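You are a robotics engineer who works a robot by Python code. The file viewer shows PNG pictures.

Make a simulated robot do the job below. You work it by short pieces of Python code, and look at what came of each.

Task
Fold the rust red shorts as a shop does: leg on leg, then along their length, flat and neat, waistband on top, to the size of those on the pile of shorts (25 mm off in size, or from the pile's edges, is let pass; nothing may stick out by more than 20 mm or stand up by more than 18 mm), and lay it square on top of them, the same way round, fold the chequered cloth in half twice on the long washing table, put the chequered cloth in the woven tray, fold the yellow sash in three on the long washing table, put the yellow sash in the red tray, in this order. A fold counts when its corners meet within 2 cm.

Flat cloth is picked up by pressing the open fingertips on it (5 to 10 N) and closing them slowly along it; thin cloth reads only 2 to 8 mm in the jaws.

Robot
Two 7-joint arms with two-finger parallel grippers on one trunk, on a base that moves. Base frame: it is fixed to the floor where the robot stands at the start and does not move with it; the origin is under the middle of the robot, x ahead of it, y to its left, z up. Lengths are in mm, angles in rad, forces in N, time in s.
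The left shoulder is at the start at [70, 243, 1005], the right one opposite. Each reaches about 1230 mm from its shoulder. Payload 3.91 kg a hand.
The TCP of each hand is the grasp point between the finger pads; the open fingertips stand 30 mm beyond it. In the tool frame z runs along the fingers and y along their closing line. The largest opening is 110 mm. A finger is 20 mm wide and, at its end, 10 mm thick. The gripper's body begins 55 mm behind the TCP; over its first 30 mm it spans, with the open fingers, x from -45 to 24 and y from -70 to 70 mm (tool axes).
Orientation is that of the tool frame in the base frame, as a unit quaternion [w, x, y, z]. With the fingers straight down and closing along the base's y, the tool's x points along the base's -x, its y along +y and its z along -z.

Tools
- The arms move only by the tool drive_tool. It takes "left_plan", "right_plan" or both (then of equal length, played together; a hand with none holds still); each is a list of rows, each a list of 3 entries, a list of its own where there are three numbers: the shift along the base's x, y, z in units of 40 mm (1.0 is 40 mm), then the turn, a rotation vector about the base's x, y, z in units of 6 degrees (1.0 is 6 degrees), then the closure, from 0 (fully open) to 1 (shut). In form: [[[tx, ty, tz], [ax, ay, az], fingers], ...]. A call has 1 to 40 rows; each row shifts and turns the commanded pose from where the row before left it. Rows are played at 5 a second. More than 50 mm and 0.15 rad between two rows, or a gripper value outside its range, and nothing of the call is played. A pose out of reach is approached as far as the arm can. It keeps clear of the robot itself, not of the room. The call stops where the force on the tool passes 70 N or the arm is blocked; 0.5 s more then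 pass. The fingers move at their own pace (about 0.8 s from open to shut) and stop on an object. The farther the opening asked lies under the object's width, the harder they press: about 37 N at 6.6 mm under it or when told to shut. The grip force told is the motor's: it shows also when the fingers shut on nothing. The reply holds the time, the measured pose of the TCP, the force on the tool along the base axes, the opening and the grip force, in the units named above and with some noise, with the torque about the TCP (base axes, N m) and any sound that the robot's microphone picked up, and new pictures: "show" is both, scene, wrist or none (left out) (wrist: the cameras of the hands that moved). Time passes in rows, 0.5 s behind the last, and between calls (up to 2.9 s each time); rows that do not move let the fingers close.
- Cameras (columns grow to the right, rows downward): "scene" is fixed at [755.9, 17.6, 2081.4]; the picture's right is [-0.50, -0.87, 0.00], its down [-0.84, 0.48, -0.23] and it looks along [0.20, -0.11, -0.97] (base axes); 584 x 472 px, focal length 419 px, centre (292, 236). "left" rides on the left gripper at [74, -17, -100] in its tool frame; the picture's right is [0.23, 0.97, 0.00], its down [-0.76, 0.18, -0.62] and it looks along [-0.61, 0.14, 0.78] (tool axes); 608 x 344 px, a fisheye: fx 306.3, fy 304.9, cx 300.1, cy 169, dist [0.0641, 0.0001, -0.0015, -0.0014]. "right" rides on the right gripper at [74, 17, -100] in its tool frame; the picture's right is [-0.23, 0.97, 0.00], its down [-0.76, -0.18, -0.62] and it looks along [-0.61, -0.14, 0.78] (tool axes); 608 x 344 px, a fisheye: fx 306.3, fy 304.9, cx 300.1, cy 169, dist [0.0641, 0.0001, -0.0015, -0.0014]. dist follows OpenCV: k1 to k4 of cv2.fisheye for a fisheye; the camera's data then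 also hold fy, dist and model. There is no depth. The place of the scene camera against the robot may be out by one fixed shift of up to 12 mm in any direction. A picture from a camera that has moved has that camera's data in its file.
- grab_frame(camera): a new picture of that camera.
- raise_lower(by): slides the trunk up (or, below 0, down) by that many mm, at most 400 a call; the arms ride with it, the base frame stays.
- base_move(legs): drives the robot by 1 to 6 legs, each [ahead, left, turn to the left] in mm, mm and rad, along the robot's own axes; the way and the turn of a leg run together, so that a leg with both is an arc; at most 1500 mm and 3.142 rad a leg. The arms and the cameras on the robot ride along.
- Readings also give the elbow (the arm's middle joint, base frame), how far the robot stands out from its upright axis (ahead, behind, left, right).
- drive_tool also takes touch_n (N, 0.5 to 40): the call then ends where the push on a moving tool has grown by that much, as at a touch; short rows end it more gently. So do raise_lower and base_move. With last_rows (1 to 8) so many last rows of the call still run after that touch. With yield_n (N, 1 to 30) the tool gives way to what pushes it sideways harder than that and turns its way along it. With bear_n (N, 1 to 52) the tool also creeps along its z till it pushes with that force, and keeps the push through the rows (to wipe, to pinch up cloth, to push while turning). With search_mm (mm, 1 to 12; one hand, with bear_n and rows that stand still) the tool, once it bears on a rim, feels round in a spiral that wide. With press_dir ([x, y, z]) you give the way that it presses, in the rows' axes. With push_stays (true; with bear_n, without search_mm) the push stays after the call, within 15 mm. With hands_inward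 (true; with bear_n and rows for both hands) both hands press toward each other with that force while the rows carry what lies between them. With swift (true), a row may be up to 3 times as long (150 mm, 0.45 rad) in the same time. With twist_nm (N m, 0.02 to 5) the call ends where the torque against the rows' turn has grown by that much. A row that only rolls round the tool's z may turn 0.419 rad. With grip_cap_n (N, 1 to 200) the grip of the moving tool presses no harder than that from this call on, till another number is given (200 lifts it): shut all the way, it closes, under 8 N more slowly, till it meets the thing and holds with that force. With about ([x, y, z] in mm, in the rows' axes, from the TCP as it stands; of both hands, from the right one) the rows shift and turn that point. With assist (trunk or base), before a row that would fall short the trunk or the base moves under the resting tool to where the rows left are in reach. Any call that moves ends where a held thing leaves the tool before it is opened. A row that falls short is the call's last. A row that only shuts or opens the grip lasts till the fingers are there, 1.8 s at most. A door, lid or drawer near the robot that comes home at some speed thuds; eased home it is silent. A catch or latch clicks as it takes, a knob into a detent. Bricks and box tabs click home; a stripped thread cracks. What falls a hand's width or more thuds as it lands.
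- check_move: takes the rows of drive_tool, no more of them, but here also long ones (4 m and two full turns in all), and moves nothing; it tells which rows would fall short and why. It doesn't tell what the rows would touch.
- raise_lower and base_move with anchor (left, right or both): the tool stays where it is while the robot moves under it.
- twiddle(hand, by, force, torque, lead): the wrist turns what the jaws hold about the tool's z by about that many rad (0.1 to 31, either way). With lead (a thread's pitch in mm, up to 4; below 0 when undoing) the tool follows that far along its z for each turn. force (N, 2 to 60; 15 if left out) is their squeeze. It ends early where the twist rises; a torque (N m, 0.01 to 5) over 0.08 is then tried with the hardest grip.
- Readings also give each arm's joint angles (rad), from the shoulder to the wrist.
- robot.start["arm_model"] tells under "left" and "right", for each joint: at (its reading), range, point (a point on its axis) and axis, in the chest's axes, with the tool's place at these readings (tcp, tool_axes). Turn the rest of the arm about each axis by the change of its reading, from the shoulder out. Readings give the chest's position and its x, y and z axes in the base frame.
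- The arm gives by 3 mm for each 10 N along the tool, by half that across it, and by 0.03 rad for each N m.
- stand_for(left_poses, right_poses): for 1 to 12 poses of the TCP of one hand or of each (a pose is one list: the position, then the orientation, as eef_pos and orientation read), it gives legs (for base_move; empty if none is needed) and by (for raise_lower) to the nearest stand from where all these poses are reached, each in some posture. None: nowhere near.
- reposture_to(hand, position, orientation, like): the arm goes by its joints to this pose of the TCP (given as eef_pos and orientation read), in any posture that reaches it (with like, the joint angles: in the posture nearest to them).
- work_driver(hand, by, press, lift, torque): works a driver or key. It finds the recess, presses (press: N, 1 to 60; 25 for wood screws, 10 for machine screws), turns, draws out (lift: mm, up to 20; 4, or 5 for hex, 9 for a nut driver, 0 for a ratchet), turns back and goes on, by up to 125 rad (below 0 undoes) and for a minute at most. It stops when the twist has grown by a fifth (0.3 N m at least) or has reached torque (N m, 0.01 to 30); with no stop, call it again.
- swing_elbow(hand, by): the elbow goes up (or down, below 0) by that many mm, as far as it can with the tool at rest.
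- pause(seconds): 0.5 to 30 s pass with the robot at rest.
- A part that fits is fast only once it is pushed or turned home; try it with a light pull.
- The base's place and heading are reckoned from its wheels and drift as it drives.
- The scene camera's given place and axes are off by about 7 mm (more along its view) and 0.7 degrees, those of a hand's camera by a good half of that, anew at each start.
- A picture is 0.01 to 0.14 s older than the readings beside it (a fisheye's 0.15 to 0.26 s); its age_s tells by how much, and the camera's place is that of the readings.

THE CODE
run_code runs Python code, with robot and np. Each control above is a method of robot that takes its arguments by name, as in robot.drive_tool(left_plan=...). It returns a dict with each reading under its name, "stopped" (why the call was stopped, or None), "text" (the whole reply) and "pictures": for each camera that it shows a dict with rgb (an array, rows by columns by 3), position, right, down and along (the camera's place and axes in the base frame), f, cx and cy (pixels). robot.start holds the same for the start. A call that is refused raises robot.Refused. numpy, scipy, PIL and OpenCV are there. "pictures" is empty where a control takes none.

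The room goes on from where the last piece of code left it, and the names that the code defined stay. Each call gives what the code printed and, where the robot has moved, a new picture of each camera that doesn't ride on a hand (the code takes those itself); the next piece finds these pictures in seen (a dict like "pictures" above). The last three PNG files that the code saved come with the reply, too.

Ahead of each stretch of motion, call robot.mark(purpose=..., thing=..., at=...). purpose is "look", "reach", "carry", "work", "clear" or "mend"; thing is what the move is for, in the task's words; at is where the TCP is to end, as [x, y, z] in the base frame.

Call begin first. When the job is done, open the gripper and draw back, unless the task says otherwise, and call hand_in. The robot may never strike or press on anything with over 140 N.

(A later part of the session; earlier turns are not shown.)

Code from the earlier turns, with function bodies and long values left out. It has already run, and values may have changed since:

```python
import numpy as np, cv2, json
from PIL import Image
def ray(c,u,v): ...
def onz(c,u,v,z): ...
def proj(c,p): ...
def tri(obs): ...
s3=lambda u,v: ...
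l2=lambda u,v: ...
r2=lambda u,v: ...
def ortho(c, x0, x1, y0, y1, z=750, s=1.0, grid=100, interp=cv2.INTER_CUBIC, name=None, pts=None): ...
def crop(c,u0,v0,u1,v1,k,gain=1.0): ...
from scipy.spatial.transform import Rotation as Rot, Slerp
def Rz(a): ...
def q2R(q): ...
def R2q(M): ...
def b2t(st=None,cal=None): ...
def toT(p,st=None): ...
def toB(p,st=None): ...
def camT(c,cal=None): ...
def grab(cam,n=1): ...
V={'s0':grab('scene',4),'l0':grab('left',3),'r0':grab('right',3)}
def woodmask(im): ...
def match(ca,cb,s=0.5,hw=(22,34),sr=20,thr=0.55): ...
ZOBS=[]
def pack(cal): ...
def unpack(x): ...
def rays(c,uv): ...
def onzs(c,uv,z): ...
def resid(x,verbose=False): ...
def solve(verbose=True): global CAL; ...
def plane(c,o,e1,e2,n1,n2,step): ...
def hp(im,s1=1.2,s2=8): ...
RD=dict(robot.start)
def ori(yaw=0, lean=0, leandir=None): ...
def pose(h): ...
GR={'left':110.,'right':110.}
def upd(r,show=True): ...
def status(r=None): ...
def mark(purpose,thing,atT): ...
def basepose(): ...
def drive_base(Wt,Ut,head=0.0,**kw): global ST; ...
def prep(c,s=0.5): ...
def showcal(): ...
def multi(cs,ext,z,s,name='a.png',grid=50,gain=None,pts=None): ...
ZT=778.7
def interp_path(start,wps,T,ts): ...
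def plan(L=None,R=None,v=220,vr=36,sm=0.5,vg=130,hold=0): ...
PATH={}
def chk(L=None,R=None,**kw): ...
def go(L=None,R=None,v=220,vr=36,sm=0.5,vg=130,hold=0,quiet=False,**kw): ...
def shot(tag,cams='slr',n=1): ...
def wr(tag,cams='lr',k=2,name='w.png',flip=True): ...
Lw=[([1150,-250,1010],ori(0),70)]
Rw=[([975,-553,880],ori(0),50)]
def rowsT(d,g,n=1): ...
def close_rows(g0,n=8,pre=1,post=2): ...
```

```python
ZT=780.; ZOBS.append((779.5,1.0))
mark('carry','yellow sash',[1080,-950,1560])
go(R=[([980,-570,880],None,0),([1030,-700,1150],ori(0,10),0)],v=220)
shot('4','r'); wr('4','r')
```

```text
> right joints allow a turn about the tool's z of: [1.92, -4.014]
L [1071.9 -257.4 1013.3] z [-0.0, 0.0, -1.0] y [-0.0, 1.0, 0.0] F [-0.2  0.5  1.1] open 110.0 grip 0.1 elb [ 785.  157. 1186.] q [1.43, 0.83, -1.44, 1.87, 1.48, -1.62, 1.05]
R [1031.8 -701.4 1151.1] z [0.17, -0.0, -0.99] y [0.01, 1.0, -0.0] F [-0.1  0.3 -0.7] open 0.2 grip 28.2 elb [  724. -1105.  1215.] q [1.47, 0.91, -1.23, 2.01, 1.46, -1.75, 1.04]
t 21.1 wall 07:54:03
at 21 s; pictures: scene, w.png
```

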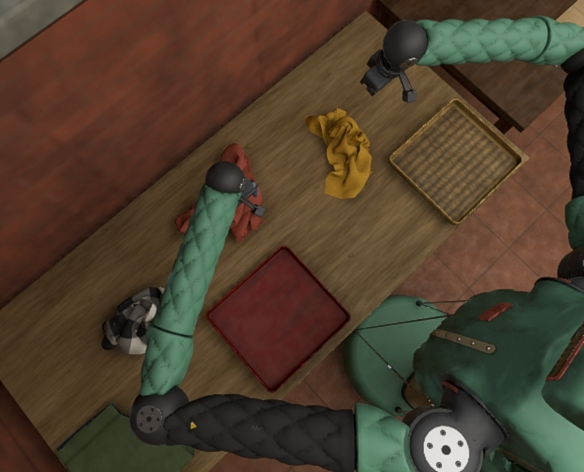

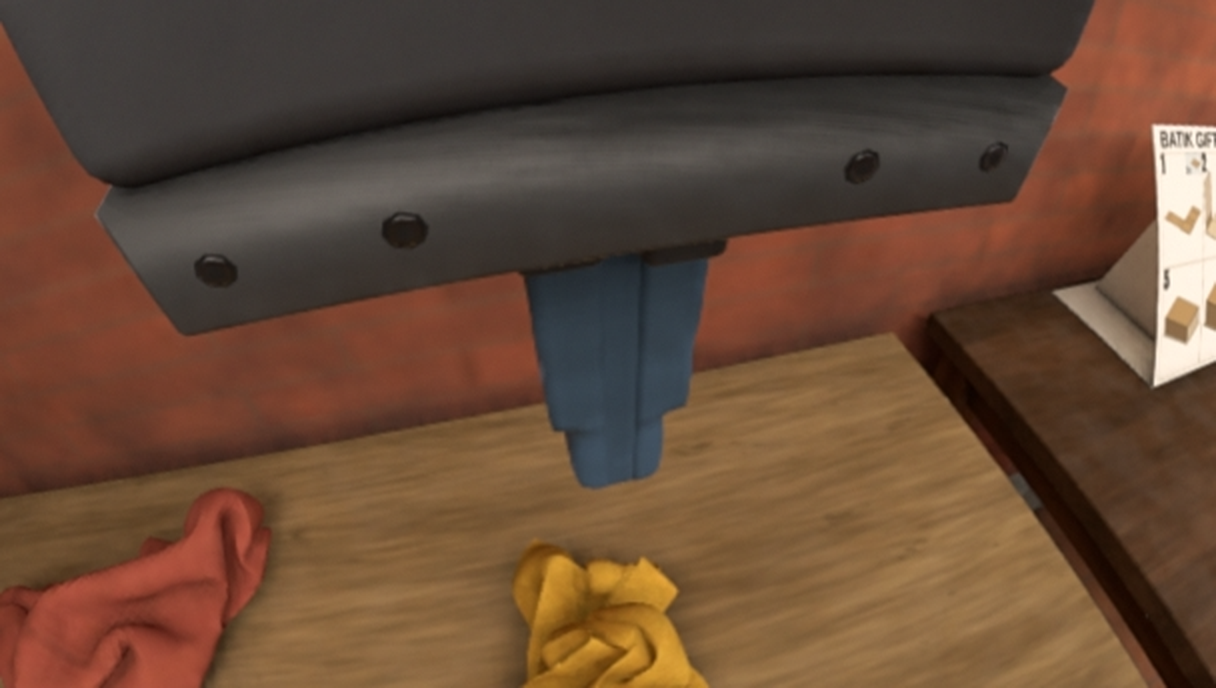

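```python
shot('4','s',3)
multi([V['s0'],V['s4']],(880,1240,-800,-480),ZT+3,2.8,grid=20)
```

```text
at 21 s; pictures: a.png
```

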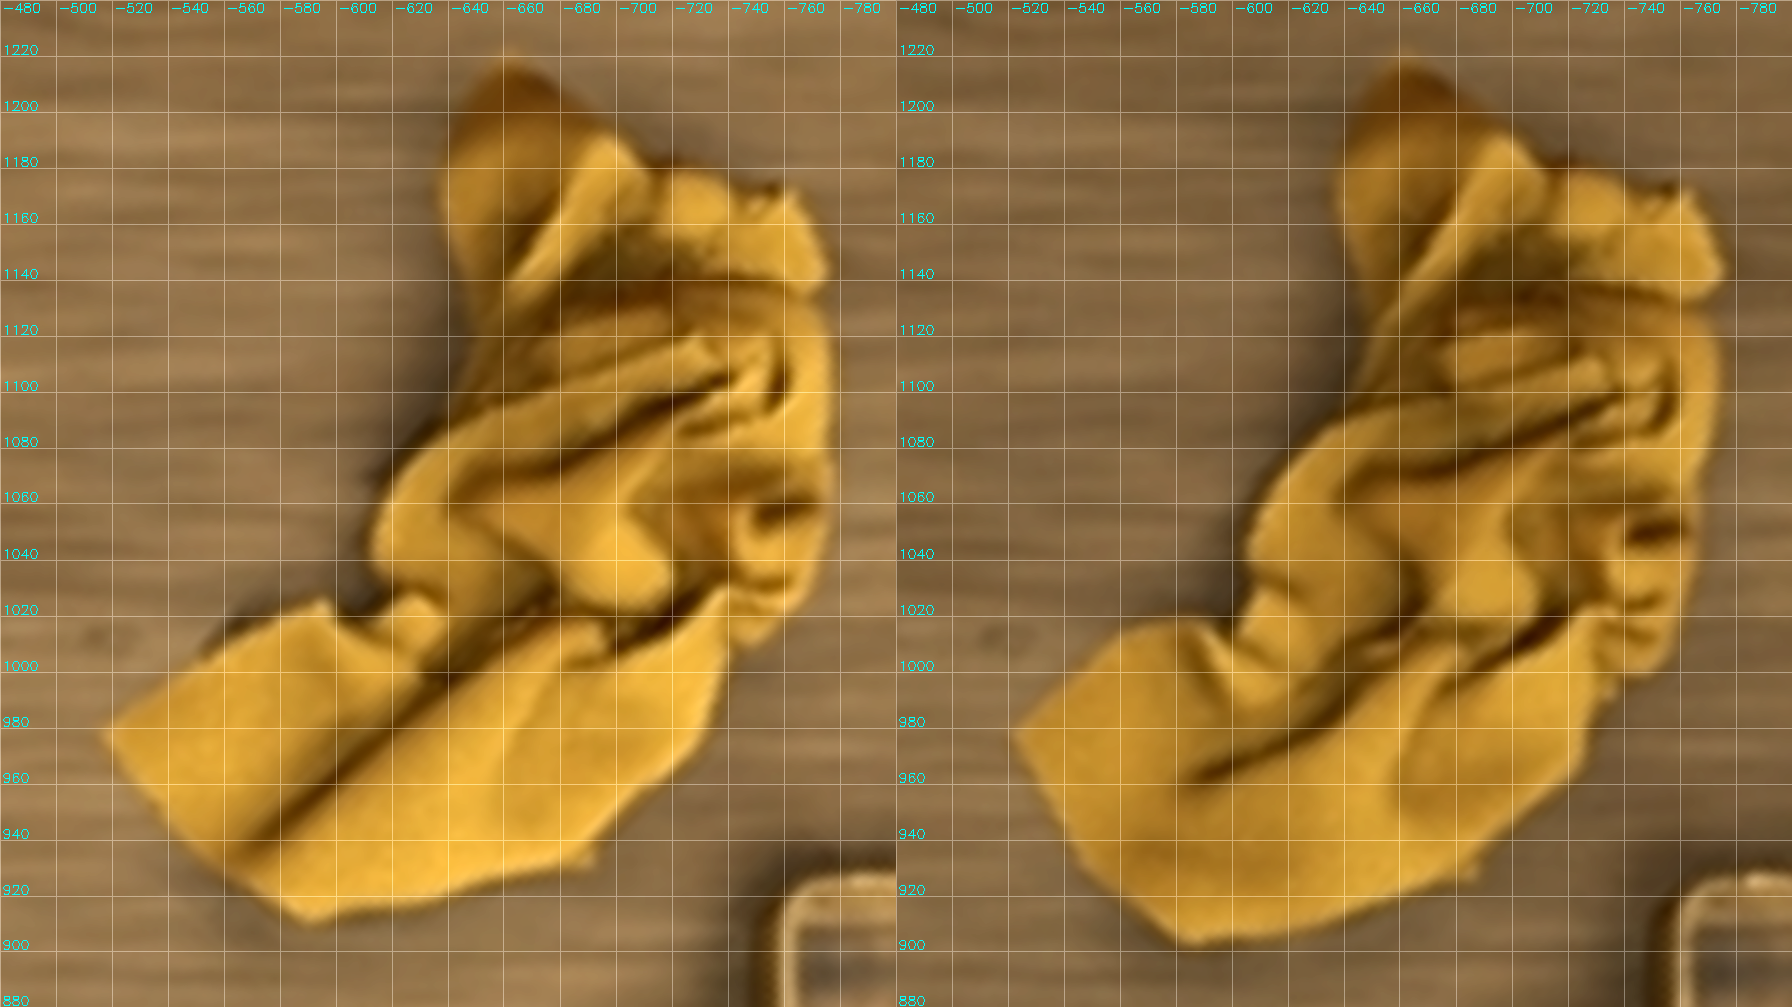

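```python
mark('mend','yellow sash',[967,-568,810])
go(R=[([972,-580,900],ori(90),72),([967,-568,818],None,72)],v=[220,130],vr=50,quiet=True)
r=upd(robot.drive_tool(right_plan=rowsT([0,0,-15],72,5),touch_n=4),False)
shot('5','r')
rows=close_rows(72,14,2,2)
r=upd(robot.drive_tool(right_plan=rows[:9],bear_n=8))
shot('6','r')
r=upd(robot.drive_tool(right_plan=rows[9:],bear_n=8)); GR['right']=0
shot('7','r')
def strip(keys,name='w.png',k=2,box=None):
    ims=[V[x]['rgb'][::-1,::-1] for x in keys]
    if box: ims=[i[box[1]:box[3],box[0]:box[2]] for i in ims]
    im=np.hstack(ims) if box else np.vstack(ims); Image.fromarray(im).resize((im.shape[1]*k,im.shape[0]*k),Image.LANCZOS).save(name)
strip(['r5','r6','r7'],box=(150,100,450,344))
```

```text
Traceback (most recent call last):
  File "code16", line 3, in <module>
    go(R=[([972,-580,900],ori(90),72),([967,-568,818],None,72)],v=[220,130],vr=50,quiet=True)
    ~~^^^^^^^^^^^^^^^^^^^^^^^^^^^^^^^^^^^^^^^^^^^^^^^^^^^^^^^^^^^^^^^^^^^^^^^^^^^^^^^^^^^^^^^
  File "code11", line 57, in go
    r=robot.drive_tool(**{h+'_plan':rr[i:i+m] for h,rr in rows.items()},**kw); upd(r,False)
Refused: row 3 steps farther than a row can; nothing moved
at 21 s; pictures: scene
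```

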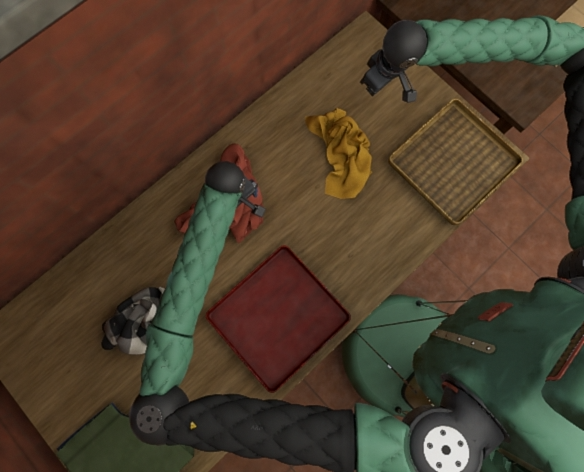

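```python
go(R=[([972,-580,900],ori(90),72),([967,-568,818],None,72)],v=[220,130],vr=41,quiet=True)
r=upd(robot.drive_tool(right_plan=rowsT([0,0,-15],72,5),touch_n=4),False)
shot('5','r')
rows=close_rows(72,14,2,2)
r=upd(robot.drive_tool(right_plan=rows[:9],bear_n=8))
shot('6','r')
r=upd(robot.drive_tool(right_plan=rows[9:],bear_n=8)); GR['right']=0
shot('7','r')
def strip(keys,name='w.png',k=2,box=None):
    ims=[V[x]['rgb'][::-1,::-1] for x in keys]
    if box: ims=[i[box[1]:box[3],box[0]:box[2]] for i in ims]
    im=np.hstack(ims) if box else np.vstack(ims); Image.fromarray(im).resize((im.shape[1]*k,im.shape[0]*k),Image.LANCZOS).save(name)
strip(['r5','r6','r7'],box=(150,100,450,344))
```

```text
> right joints allow a turn about the tool's z of: [3.665, -2.618]
L [1073.1 -257.6 1013.8] z [-0.0, 0.0, -1.0] y [-0.0, 1.0, 0.0] F [ 0.   0.9 -0.6] open 110.0 grip 0.1 elb [ 785.  153. 1182.] q [1.43, 0.83, -1.43, 1.87, 1.48, -1.62, 1.05]
R [ 965.5 -565.9  811.6] z [0.0, 0.01, -1.0] y [-1.0, -0.01, -0.0] F [-0.7 -0.1  7.7] open 34.5 grip 0.4 elb [  771. -1024.  1073.] q [1.18, 0.72, -1.56, 1.97, 1.2, -1.46, -0.32]
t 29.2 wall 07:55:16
  > right joints allow a turn about the tool's z of: [3.665, -2.618]
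L [1073.3 -257.5 1013.8] z [-0.0, 0.0, -1.0] y [-0.0, 1.0, 0.0] F [-0.6 -0.7 -0.1] open 110.0 grip 0.1 elb [ 785.  153. 1182.] q [1.43, 0.83, -1.43, 1.87, 1.48, -1.62, 1.05]
R [ 965.4 -565.6  811.6] z [-0.0, 0.01, -1.0] y [-1.0, -0.01, 0.0] F [-0.7  0.2  8.5] open 3.7 grip 8.9 elb [  769. -1030.  1070.] q [1.18, 0.72, -1.55, 1.97, 1.2, -1.46, -0.32]
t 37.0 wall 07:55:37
at 37 s; pictures: scene, w.png
```

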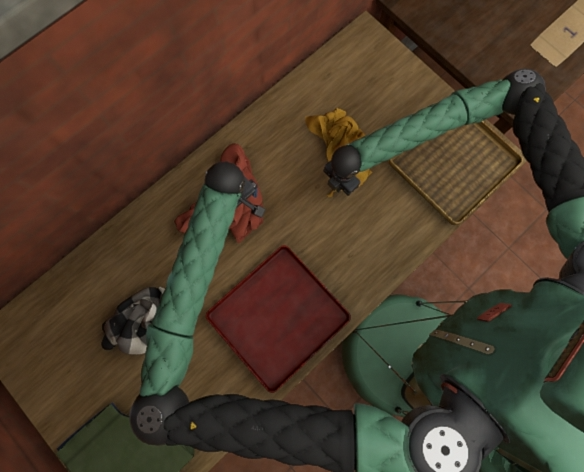

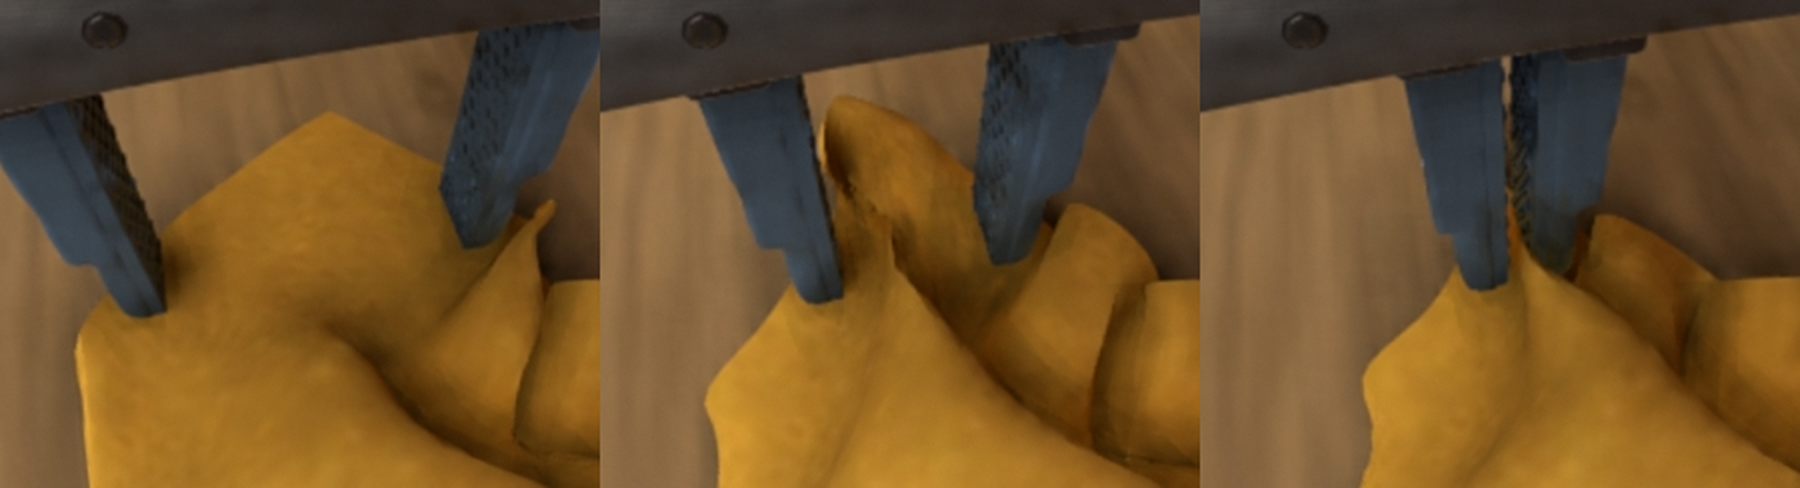

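```python
mark('carry','yellow sash',[1080,-950,1560])
go(R=[([975,-580,880],None,0),([1040,-720,1250],ori(75,15,0),0)],v=220)
shot('8','lr'); wr('8','lr',k=1)
```

```text
> right joints allow a turn about the tool's z of: [3.316, -2.618]
L [1073.4 -259.6 1014.1] z [-0.0, 0.0, -1.0] y [-0.0, 1.0, 0.0] F [0.1 0.2 0.7] open 110.0 grip 0.0 elb [ 780.  156. 1186.] q [1.43, 0.83, -1.44, 1.87, 1.48, -1.62, 1.05]
R [1040.8 -718.9 1248.4] z [0.26, -0.0, -0.97] y [-0.93, 0.26, -0.25] F [ 0.2  0.5 -1.2] open 3.6 grip 8.9 elb [  721. -1112.  1268.] q [1.63, 0.93, -1.23, 1.98, 1.52, -1.77, -0.3]
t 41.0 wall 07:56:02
at 42 s; pictures: scene, w.png
```

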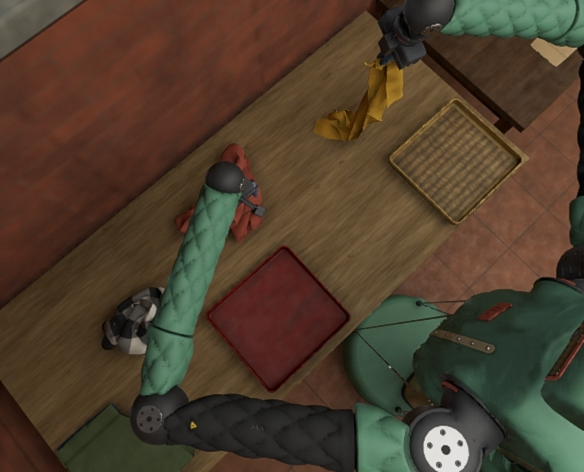

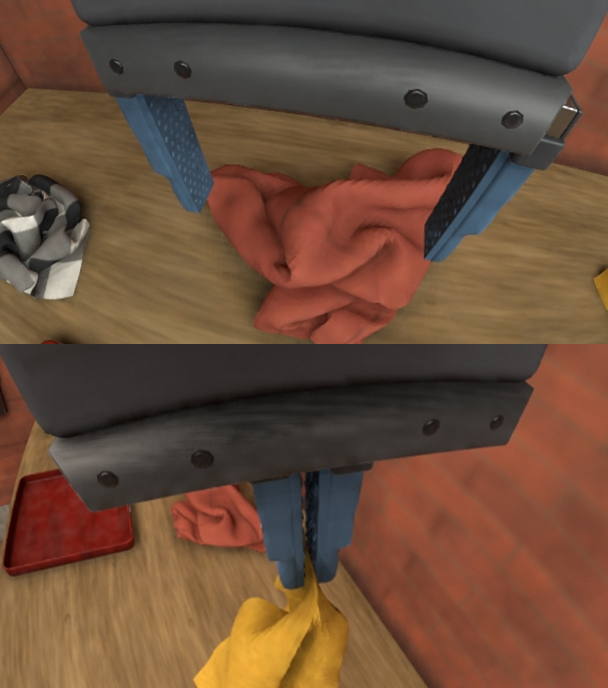

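```python
Rw=[([1200,-900,1480],ori(60,30,0),0),([1260,-985,1480],ori(60,30,0),0)]
r=chk(R=Rw)
if 'every row' in r['text']:
    go(R=Rw,v=200); shot('9','slr'); wr('9','r',k=1)
```

```text
check 13 rows: every row is in reach
  > right joints allow a turn about the tool's z of: [3.84, -2.094]
L [1072.3 -259.  1013.3] z [-0.0, 0.0, -1.0] y [-0.0, 1.0, 0.0] F [-1.   0.2 -0.3] open 110.0 grip 0.1 elb [ 782.  157. 1188.] q [1.43, 0.83, -1.44, 1.87, 1.48, -1.62, 1.05]
R [1258.4 -987.4 1478.6] z [0.49, 0.0, -0.87] y [-0.75, 0.5, -0.43] F [-0.4  0.4 -0.5] open 3.8 grip 8.5 elb [  748. -1067.  1361.] q [1.85, 0.8, -1.16, 1.11, 1.33, -1.69, -0.81]
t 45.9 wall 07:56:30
at 47 s; pictures: scene, w.png
```

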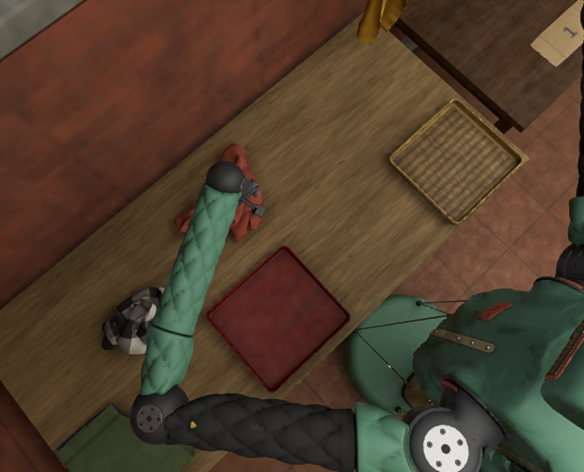

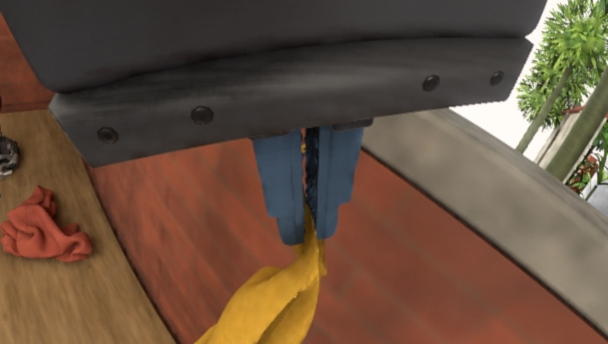

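```python
c=camT(V['s9'])
for z in [780,820,860,900]: print(z,onz(c,364,44,z),onz(c,357,36,z))
Image.fromarray(crop(V['s9'],320,0,440,80,8,1.5)).save('a.png')
```

```text
780 [ 1286.5 -1008.3   780. ] [ 1326.5 -1012.8   780. ]
820 [1269.5 -981.8  820. ] [1308.3 -986.1  820. ]
860 [1252.5 -955.2  860. ] [1290.  -959.4  860. ]
900 [1235.5 -928.6  900. ] [1271.8 -932.6  900. ]
at 47 s; pictures: a.png
```

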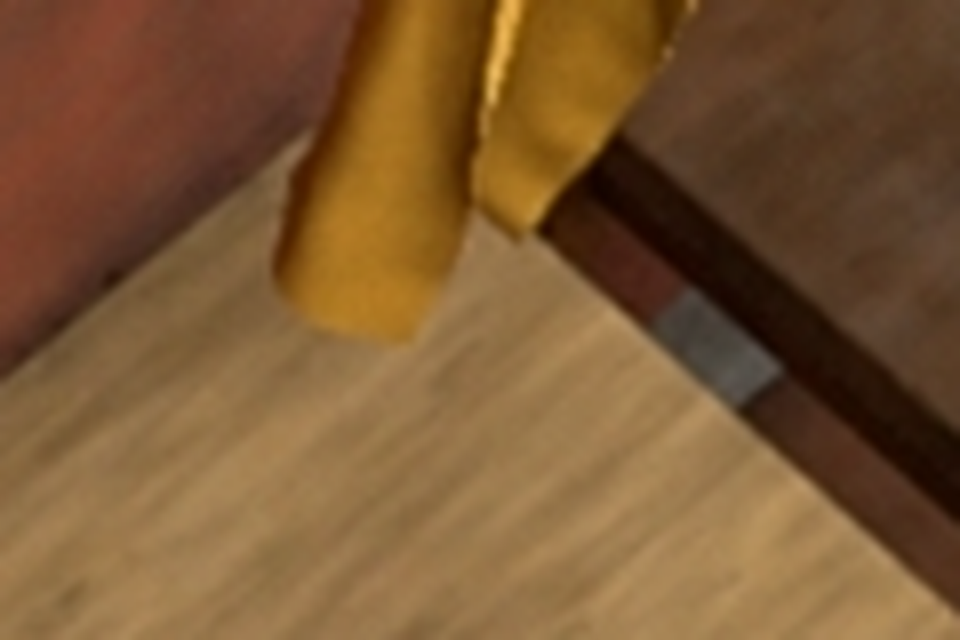

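```python
mark('carry','yellow sash',[1000,-950,826])
go(R=[([1270,-975,1210],ori(60,18,0),0),([1130,-965,980],ori(60,8,0),0),([1000,-950,826],ori(60),0)],v=200,quiet=True)
mark('clear','yellow sash',[1000,-930,930])
go(R=[(None,None,55),([1000,-935,930],None,70)],v=200,sm=.3,quiet=True)
mark('reach','rust red shorts',[1190,-560,960])
go(R=[([1190,-560,960],ori(65),110)],v=240)
shot('10','slr',2); wr('10')
```

```text
> right joints allow a turn about the tool's z of: [3.316, -2.793]
L [1073.3 -257.6 1013.3] z [-0.0, 0.0, -1.0] y [-0.0, 1.0, 0.0] F [0.3 0.2 0.7] open 110.0 grip 0.0 elb [ 782.  158. 1184.] q [1.43, 0.83, -1.44, 1.87, 1.48, -1.62, 1.05]
R [1189.7 -561.4  958.1] z [-0.0, -0.0, -1.0] y [-0.91, 0.42, -0.0] F [-0.1 -0.8  1. ] open 109.5 grip 0.1 elb [ 846. -940. 1140.] q [1.36, 0.52, -1.4, 1.49, 1.37, -1.62, -0.2]
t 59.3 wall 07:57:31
at 59 s; pictures: scene, w.png
```

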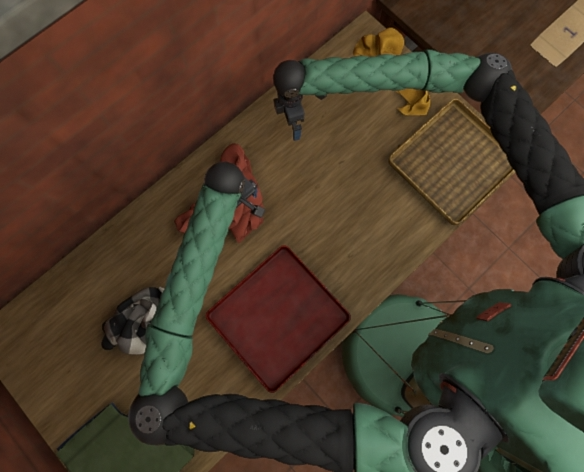

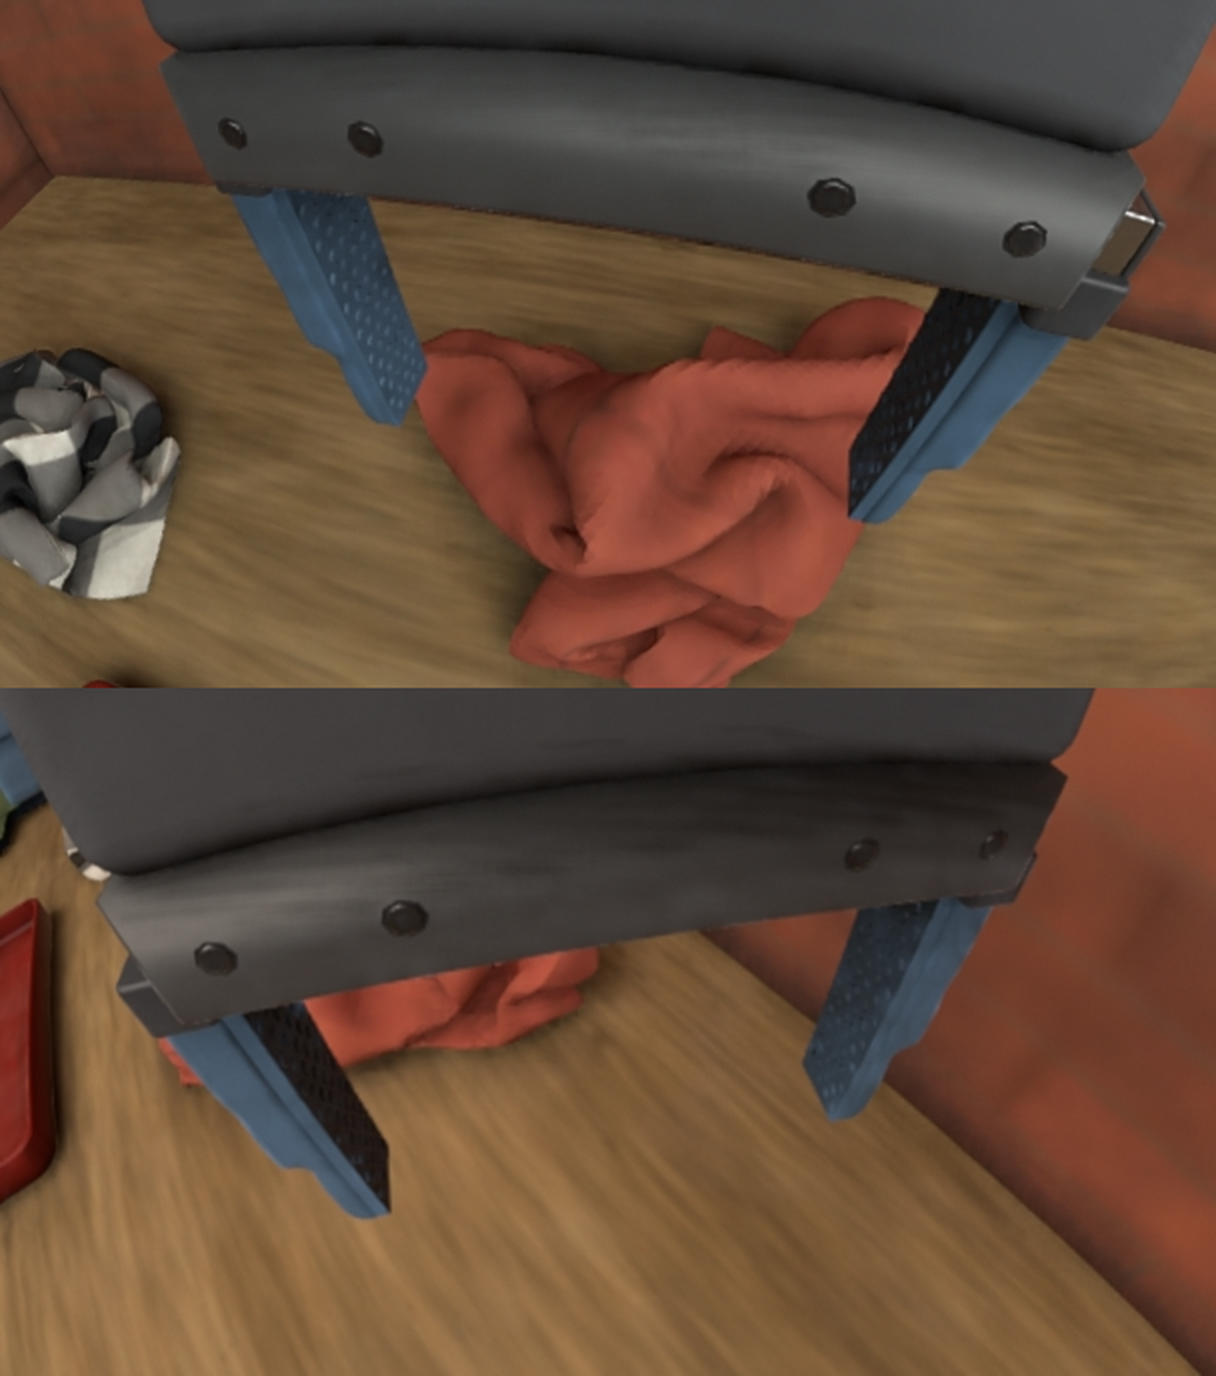

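```python
def enh(im,clip=3.0):
    lab=cv2.cvtColor(np.ascontiguousarray(im),cv2.COLOR_RGB2LAB)
    lab[...,0]=cv2.createCLAHE(clip,(4,4)).apply(lab[...,0]); return cv2.cvtColor(lab,cv2.COLOR_LAB2RGB)
def zoom(key,box,k,flip=True,clip=2.5):
    im=V[key]['rgb']; im=im[::-1,::-1] if flip else im
    im=np.array(Image.fromarray(im[box[1]:box[3],box[0]:box[2]].copy()).resize(((box[2]-box[0])*k,(box[3]-box[1])*k),Image.LANCZOS))
    return enh(im,clip) if clip else im
V['l10']=grab('left',6)
Image.fromarray(zoom('l10',(200,135,480,344),6)).save('a.png')
Image.fromarray(zoom('l1',(265,210,440,344),8)).save('b.png')
```

```text
at 59 s; pictures: a.png, b.png
```

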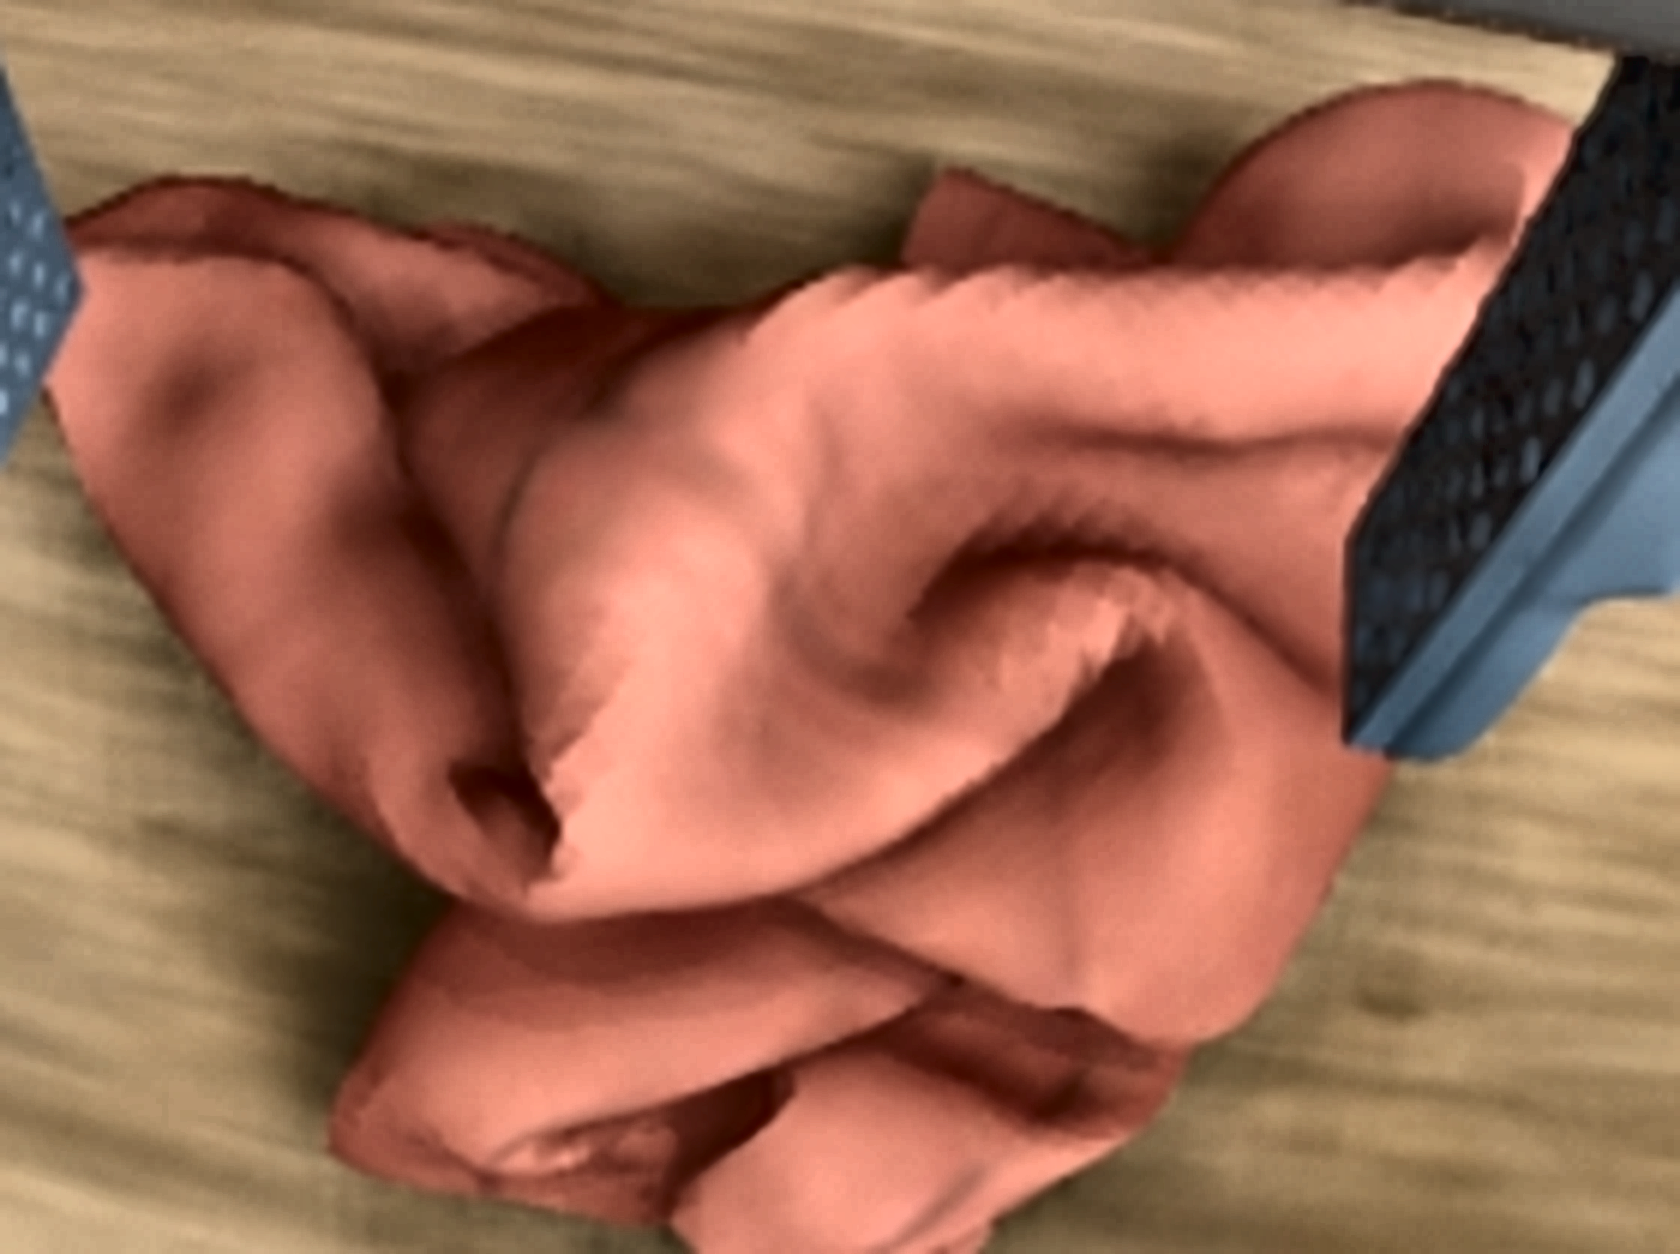

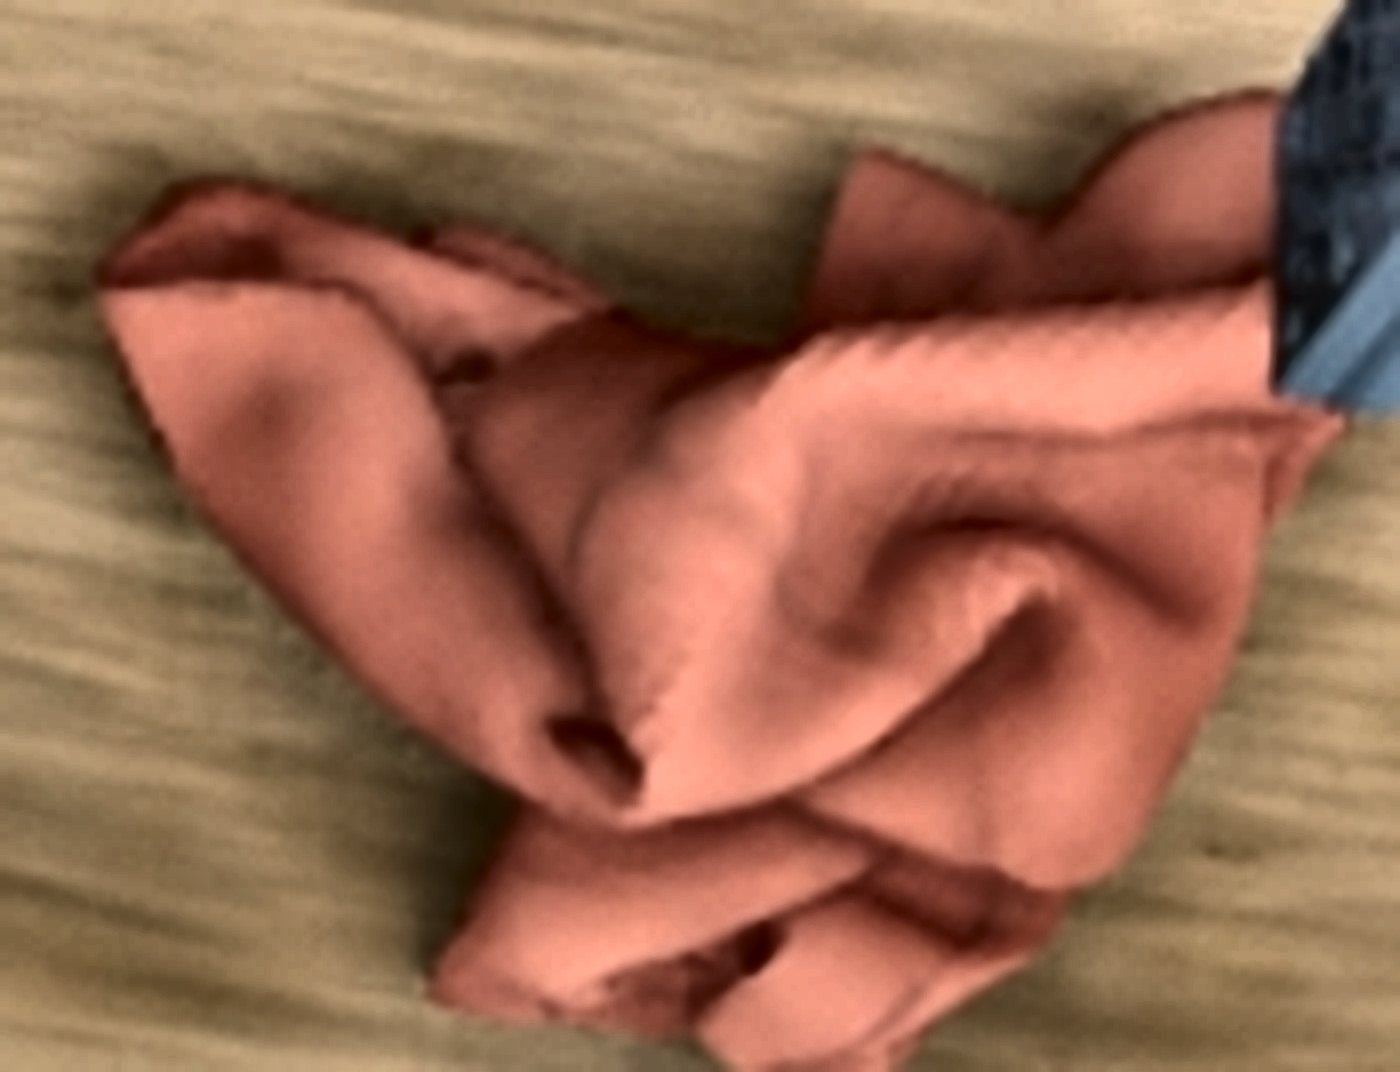

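```python
def zpt(key,box,k,x,y,flip=True):
    u=box[0]+(x+.5)/k-.5; v=box[1]+(y+.5)/k-.5
    if flip: u=607-u; v=343-v
    return (camT(V[key]),u,v)
A=lambda x,y:zpt('l10',(200,135),6,x,y); B=lambda x,y:zpt('l1',(265,210),8,x,y)
Sx=lambda x,y:zpt('s0',(165,135),7,x,y,False)
print('dimple',tri([A(190,400),B(265,415),Sx(208,645)]))
print('edge bend',tri([A(300,268),B(350,290),Sx(195,560)]))
print('back rim',tri([A(200,178),B(230,183),Sx(105,575)]))
print('hole',tri([A(530,885),B(635,810),Sx(495,610)]))
print('far corner',tri([A(945,172),B(872,150),Sx(297,276)]))
print('near corner',tri([A(332,1150),B(430,995),Sx(513,757)]))
print('peak',tri([A(1140,620),B(1040,595),Sx(545,400)]))
print('corner',[onz(*B(100,293),z) for z in (800,820,840)],[onz(*Sx(105,672),z) for z in (800,820,840)])
Image.fromarray(np.hstack([zoom('r4',(0,230,150,344),6),zoom('r1',(0,200,125,344),6)[:684]])).save('a.png')
```

```text
dimple (array([1168.4, -141. ,  813.3]), [np.float64(4.0), np.float64(2.0), np.float64(3.3)])
edge bend (array([1194.8, -158.7,  832.1]), [np.float64(1.8), np.float64(1.6), np.float64(1.3)])
back rim (array([1221.5, -123.9,  820.3]), [np.float64(2.1), np.float64(3.5), np.float64(2.4)])
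hole (array([1076.4, -239.8,  867.9]), [np.float64(0.6), np.float64(1.4), np.float64(1.2)])
far corner (array([1278. , -280.3,  798.9]), [np.float64(0.9), np.float64(1.0), np.float64(1.0)])
near corner (array([1045.9, -206.9,  777.1]), [np.float64(1.6), np.float64(1.0), np.float64(0.9)])
peak (array([1130.2, -315.7,  879.4]), [np.float64(0.9), np.float64(1.0), np.float64(1.2)])
corner [array([1195.3,  -92.5,  800. ]), array([1186.6,  -96.6,  820. ]), array([1178. , -100.7,  840. ])] [array([1192.2,  -96.4,  800. ]), array([1185.1,  -97.2,  820. ]), array([1177.9,  -97.9,  840. ])]
at 59 s; pictures: a.png
```

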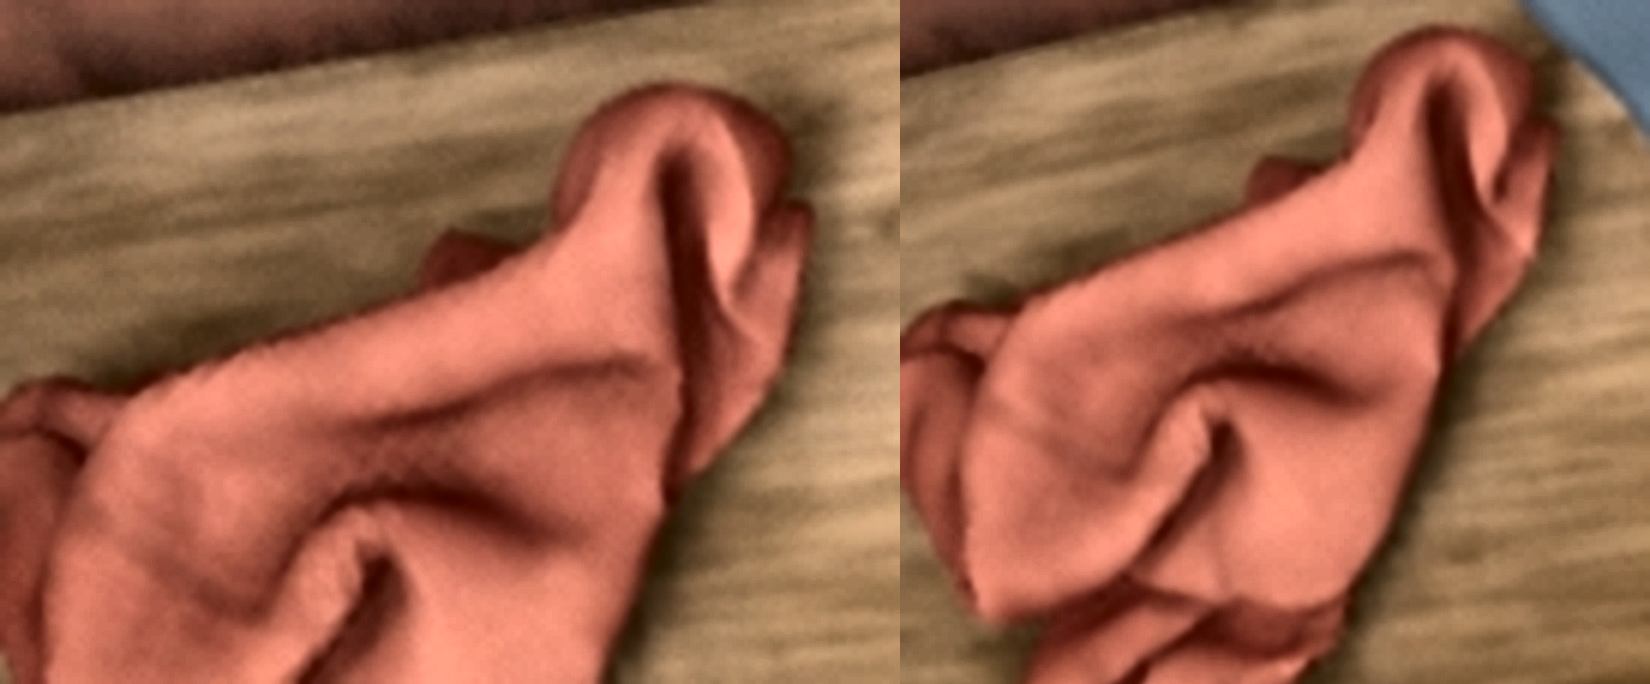

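```python
mark('reach','rust red shorts',[1240,-300,812])
go(L=[([1200,-290,980],ori(20),80),([1242,-298,900],ori(26),64)],v=200)
shot('11','l',3); wr('11','l')
multi([V['l11']],(1180,1320,-380,-220),792,6,grid=20)
```

```text
> left joints allow a turn about the tool's z of: [4.189, -1.745]
L [1243.3 -297.9  902.6] z [-0.0, -0.0, -1.0] y [-0.44, 0.9, -0.0] F [-0.2  0.   0.1] open 64.0 grip 0.0 elb [ 859.   34. 1139.] q [1.36, 0.55, -1.47, 1.34, 1.39, -1.52, 1.26]
R [1190.2 -562.8  958.2] z [-0.0, -0.0, -1.0] y [-0.91, 0.42, -0.0] F [-0.3  0.1 -0.6] open 109.5 grip 0.1 elb [ 850. -939. 1140.] q [1.36, 0.52, -1.39, 1.49, 1.37, -1.62, -0.2]
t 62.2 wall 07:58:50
at 62 s; pictures: scene, w.png, a.png
```

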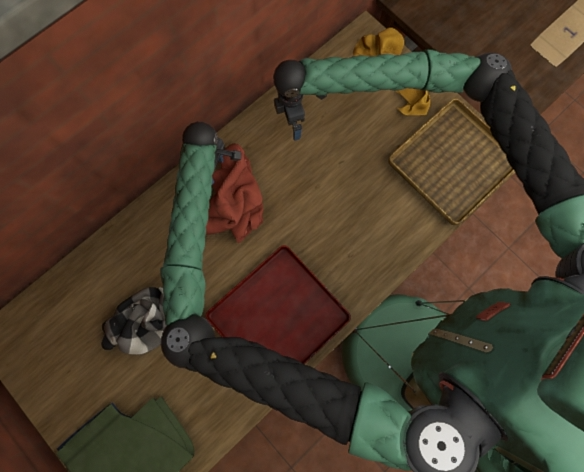

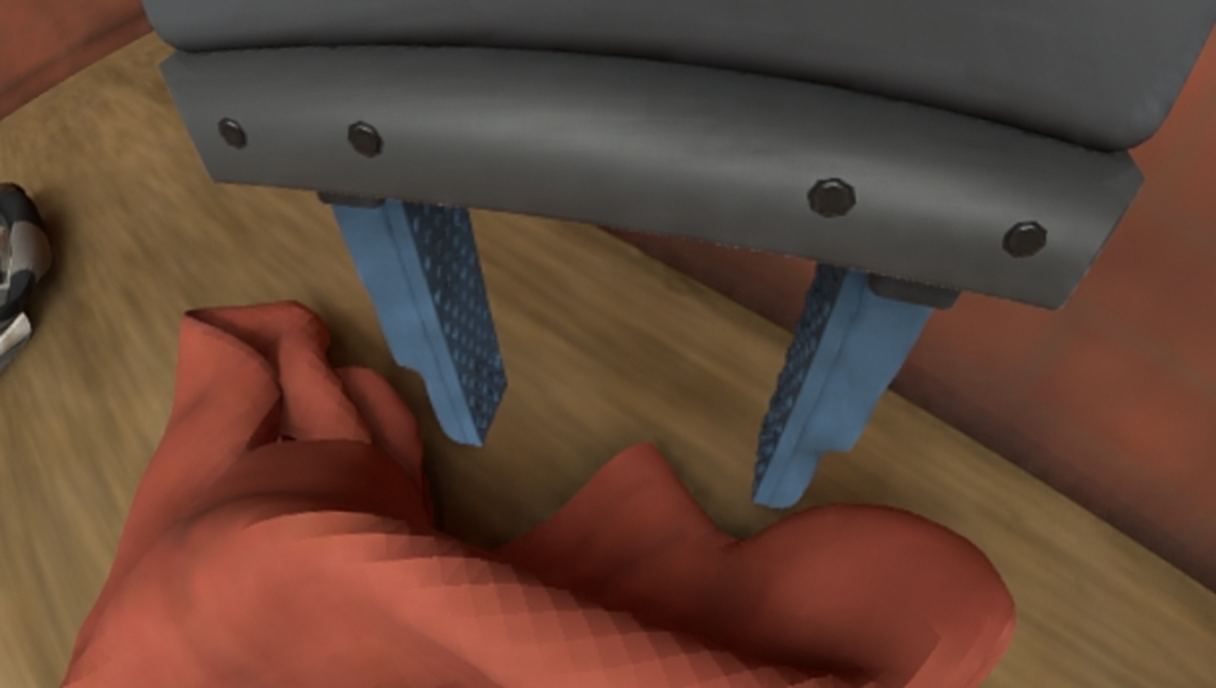

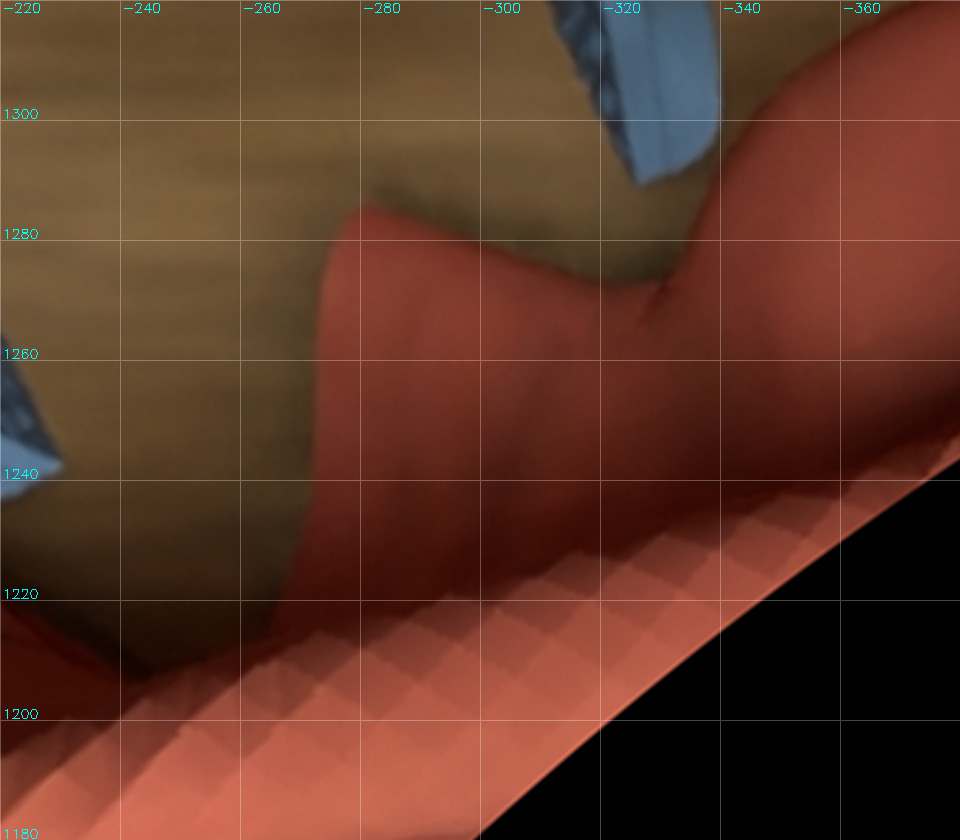

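```python
shot('11','s',4)
def pinch(hs,g0,N=8,n=10,pre=2,tag=None):
    hs=[hs] if isinstance(hs,str) else hs
    g0=g0 if hasattr(g0,'__len__') else [g0]*len(hs)
    r=upd(robot.drive_tool(**{h+'_plan':close_rows(g,n,pre,0) for h,g in zip(hs,g0)},bear_n=N))
    for h in hs: GR[h]=0
    return r
def touch(hs,g,d=18,N=4):
    hs=[hs] if isinstance(hs,str) else hs
    r=upd(robot.drive_tool(**{h+'_plan':rowsT([0,0,-d],g,int(np.ceil(d/4))) for h in hs},touch_n=N),False)
    print('touch',r['stopped'] is not None,[(pose(h)[0],RD[h+'_wrist_force']) for h in hs]); return r
go(L=[([1243,-305,826],ori(26),58)],v=120,sm=.3,quiet=True)
touch('left',58,22)
shot('12','l')
pinch('left',58)
shot('13','l'); strip(['l12','l13'],box=(130,100,480,344))
multi([V['s11'],V['l0']],(580,980,220,620),800,2.4,grid=50)
```

```text
touch True [(array([1241. , -304.5,  817.5]), [-1.1, 0.0, 2.2])]
STOPPED: stopped in row 10 (left hand): the held thing left the tool; the commanded pose is now the measured one
  > left joints allow a turn about the tool's z of: [4.189, -1.745]
  > stopped in row 10 (left hand): the held thing left the tool; the commanded pose is now the measured one
L [1241.  -304.9  817. ] z [0.01, -0.0, -1.0] y [-0.44, 0.9, -0.01] F [ 1.  -0.1  2.8] open 9.9 grip 4.3 elb [ 854.   22. 1091.] q [1.27, 0.52, -1.48, 1.29, 1.32, -1.42, 1.25]
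R [1189.6 -561.7  958.1] z [-0.0, -0.0, -1.0] y [-0.91, 0.42, -0.0] F [-0.3 -0.3  0.3] open 109.5 grip 0.1 elb [ 850. -939. 1138.] q [1.36, 0.52, -1.4, 1.49, 1.37, -1.62, -0.2]
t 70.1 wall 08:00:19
at 71 s; pictures: scene, w.png, a.png
```

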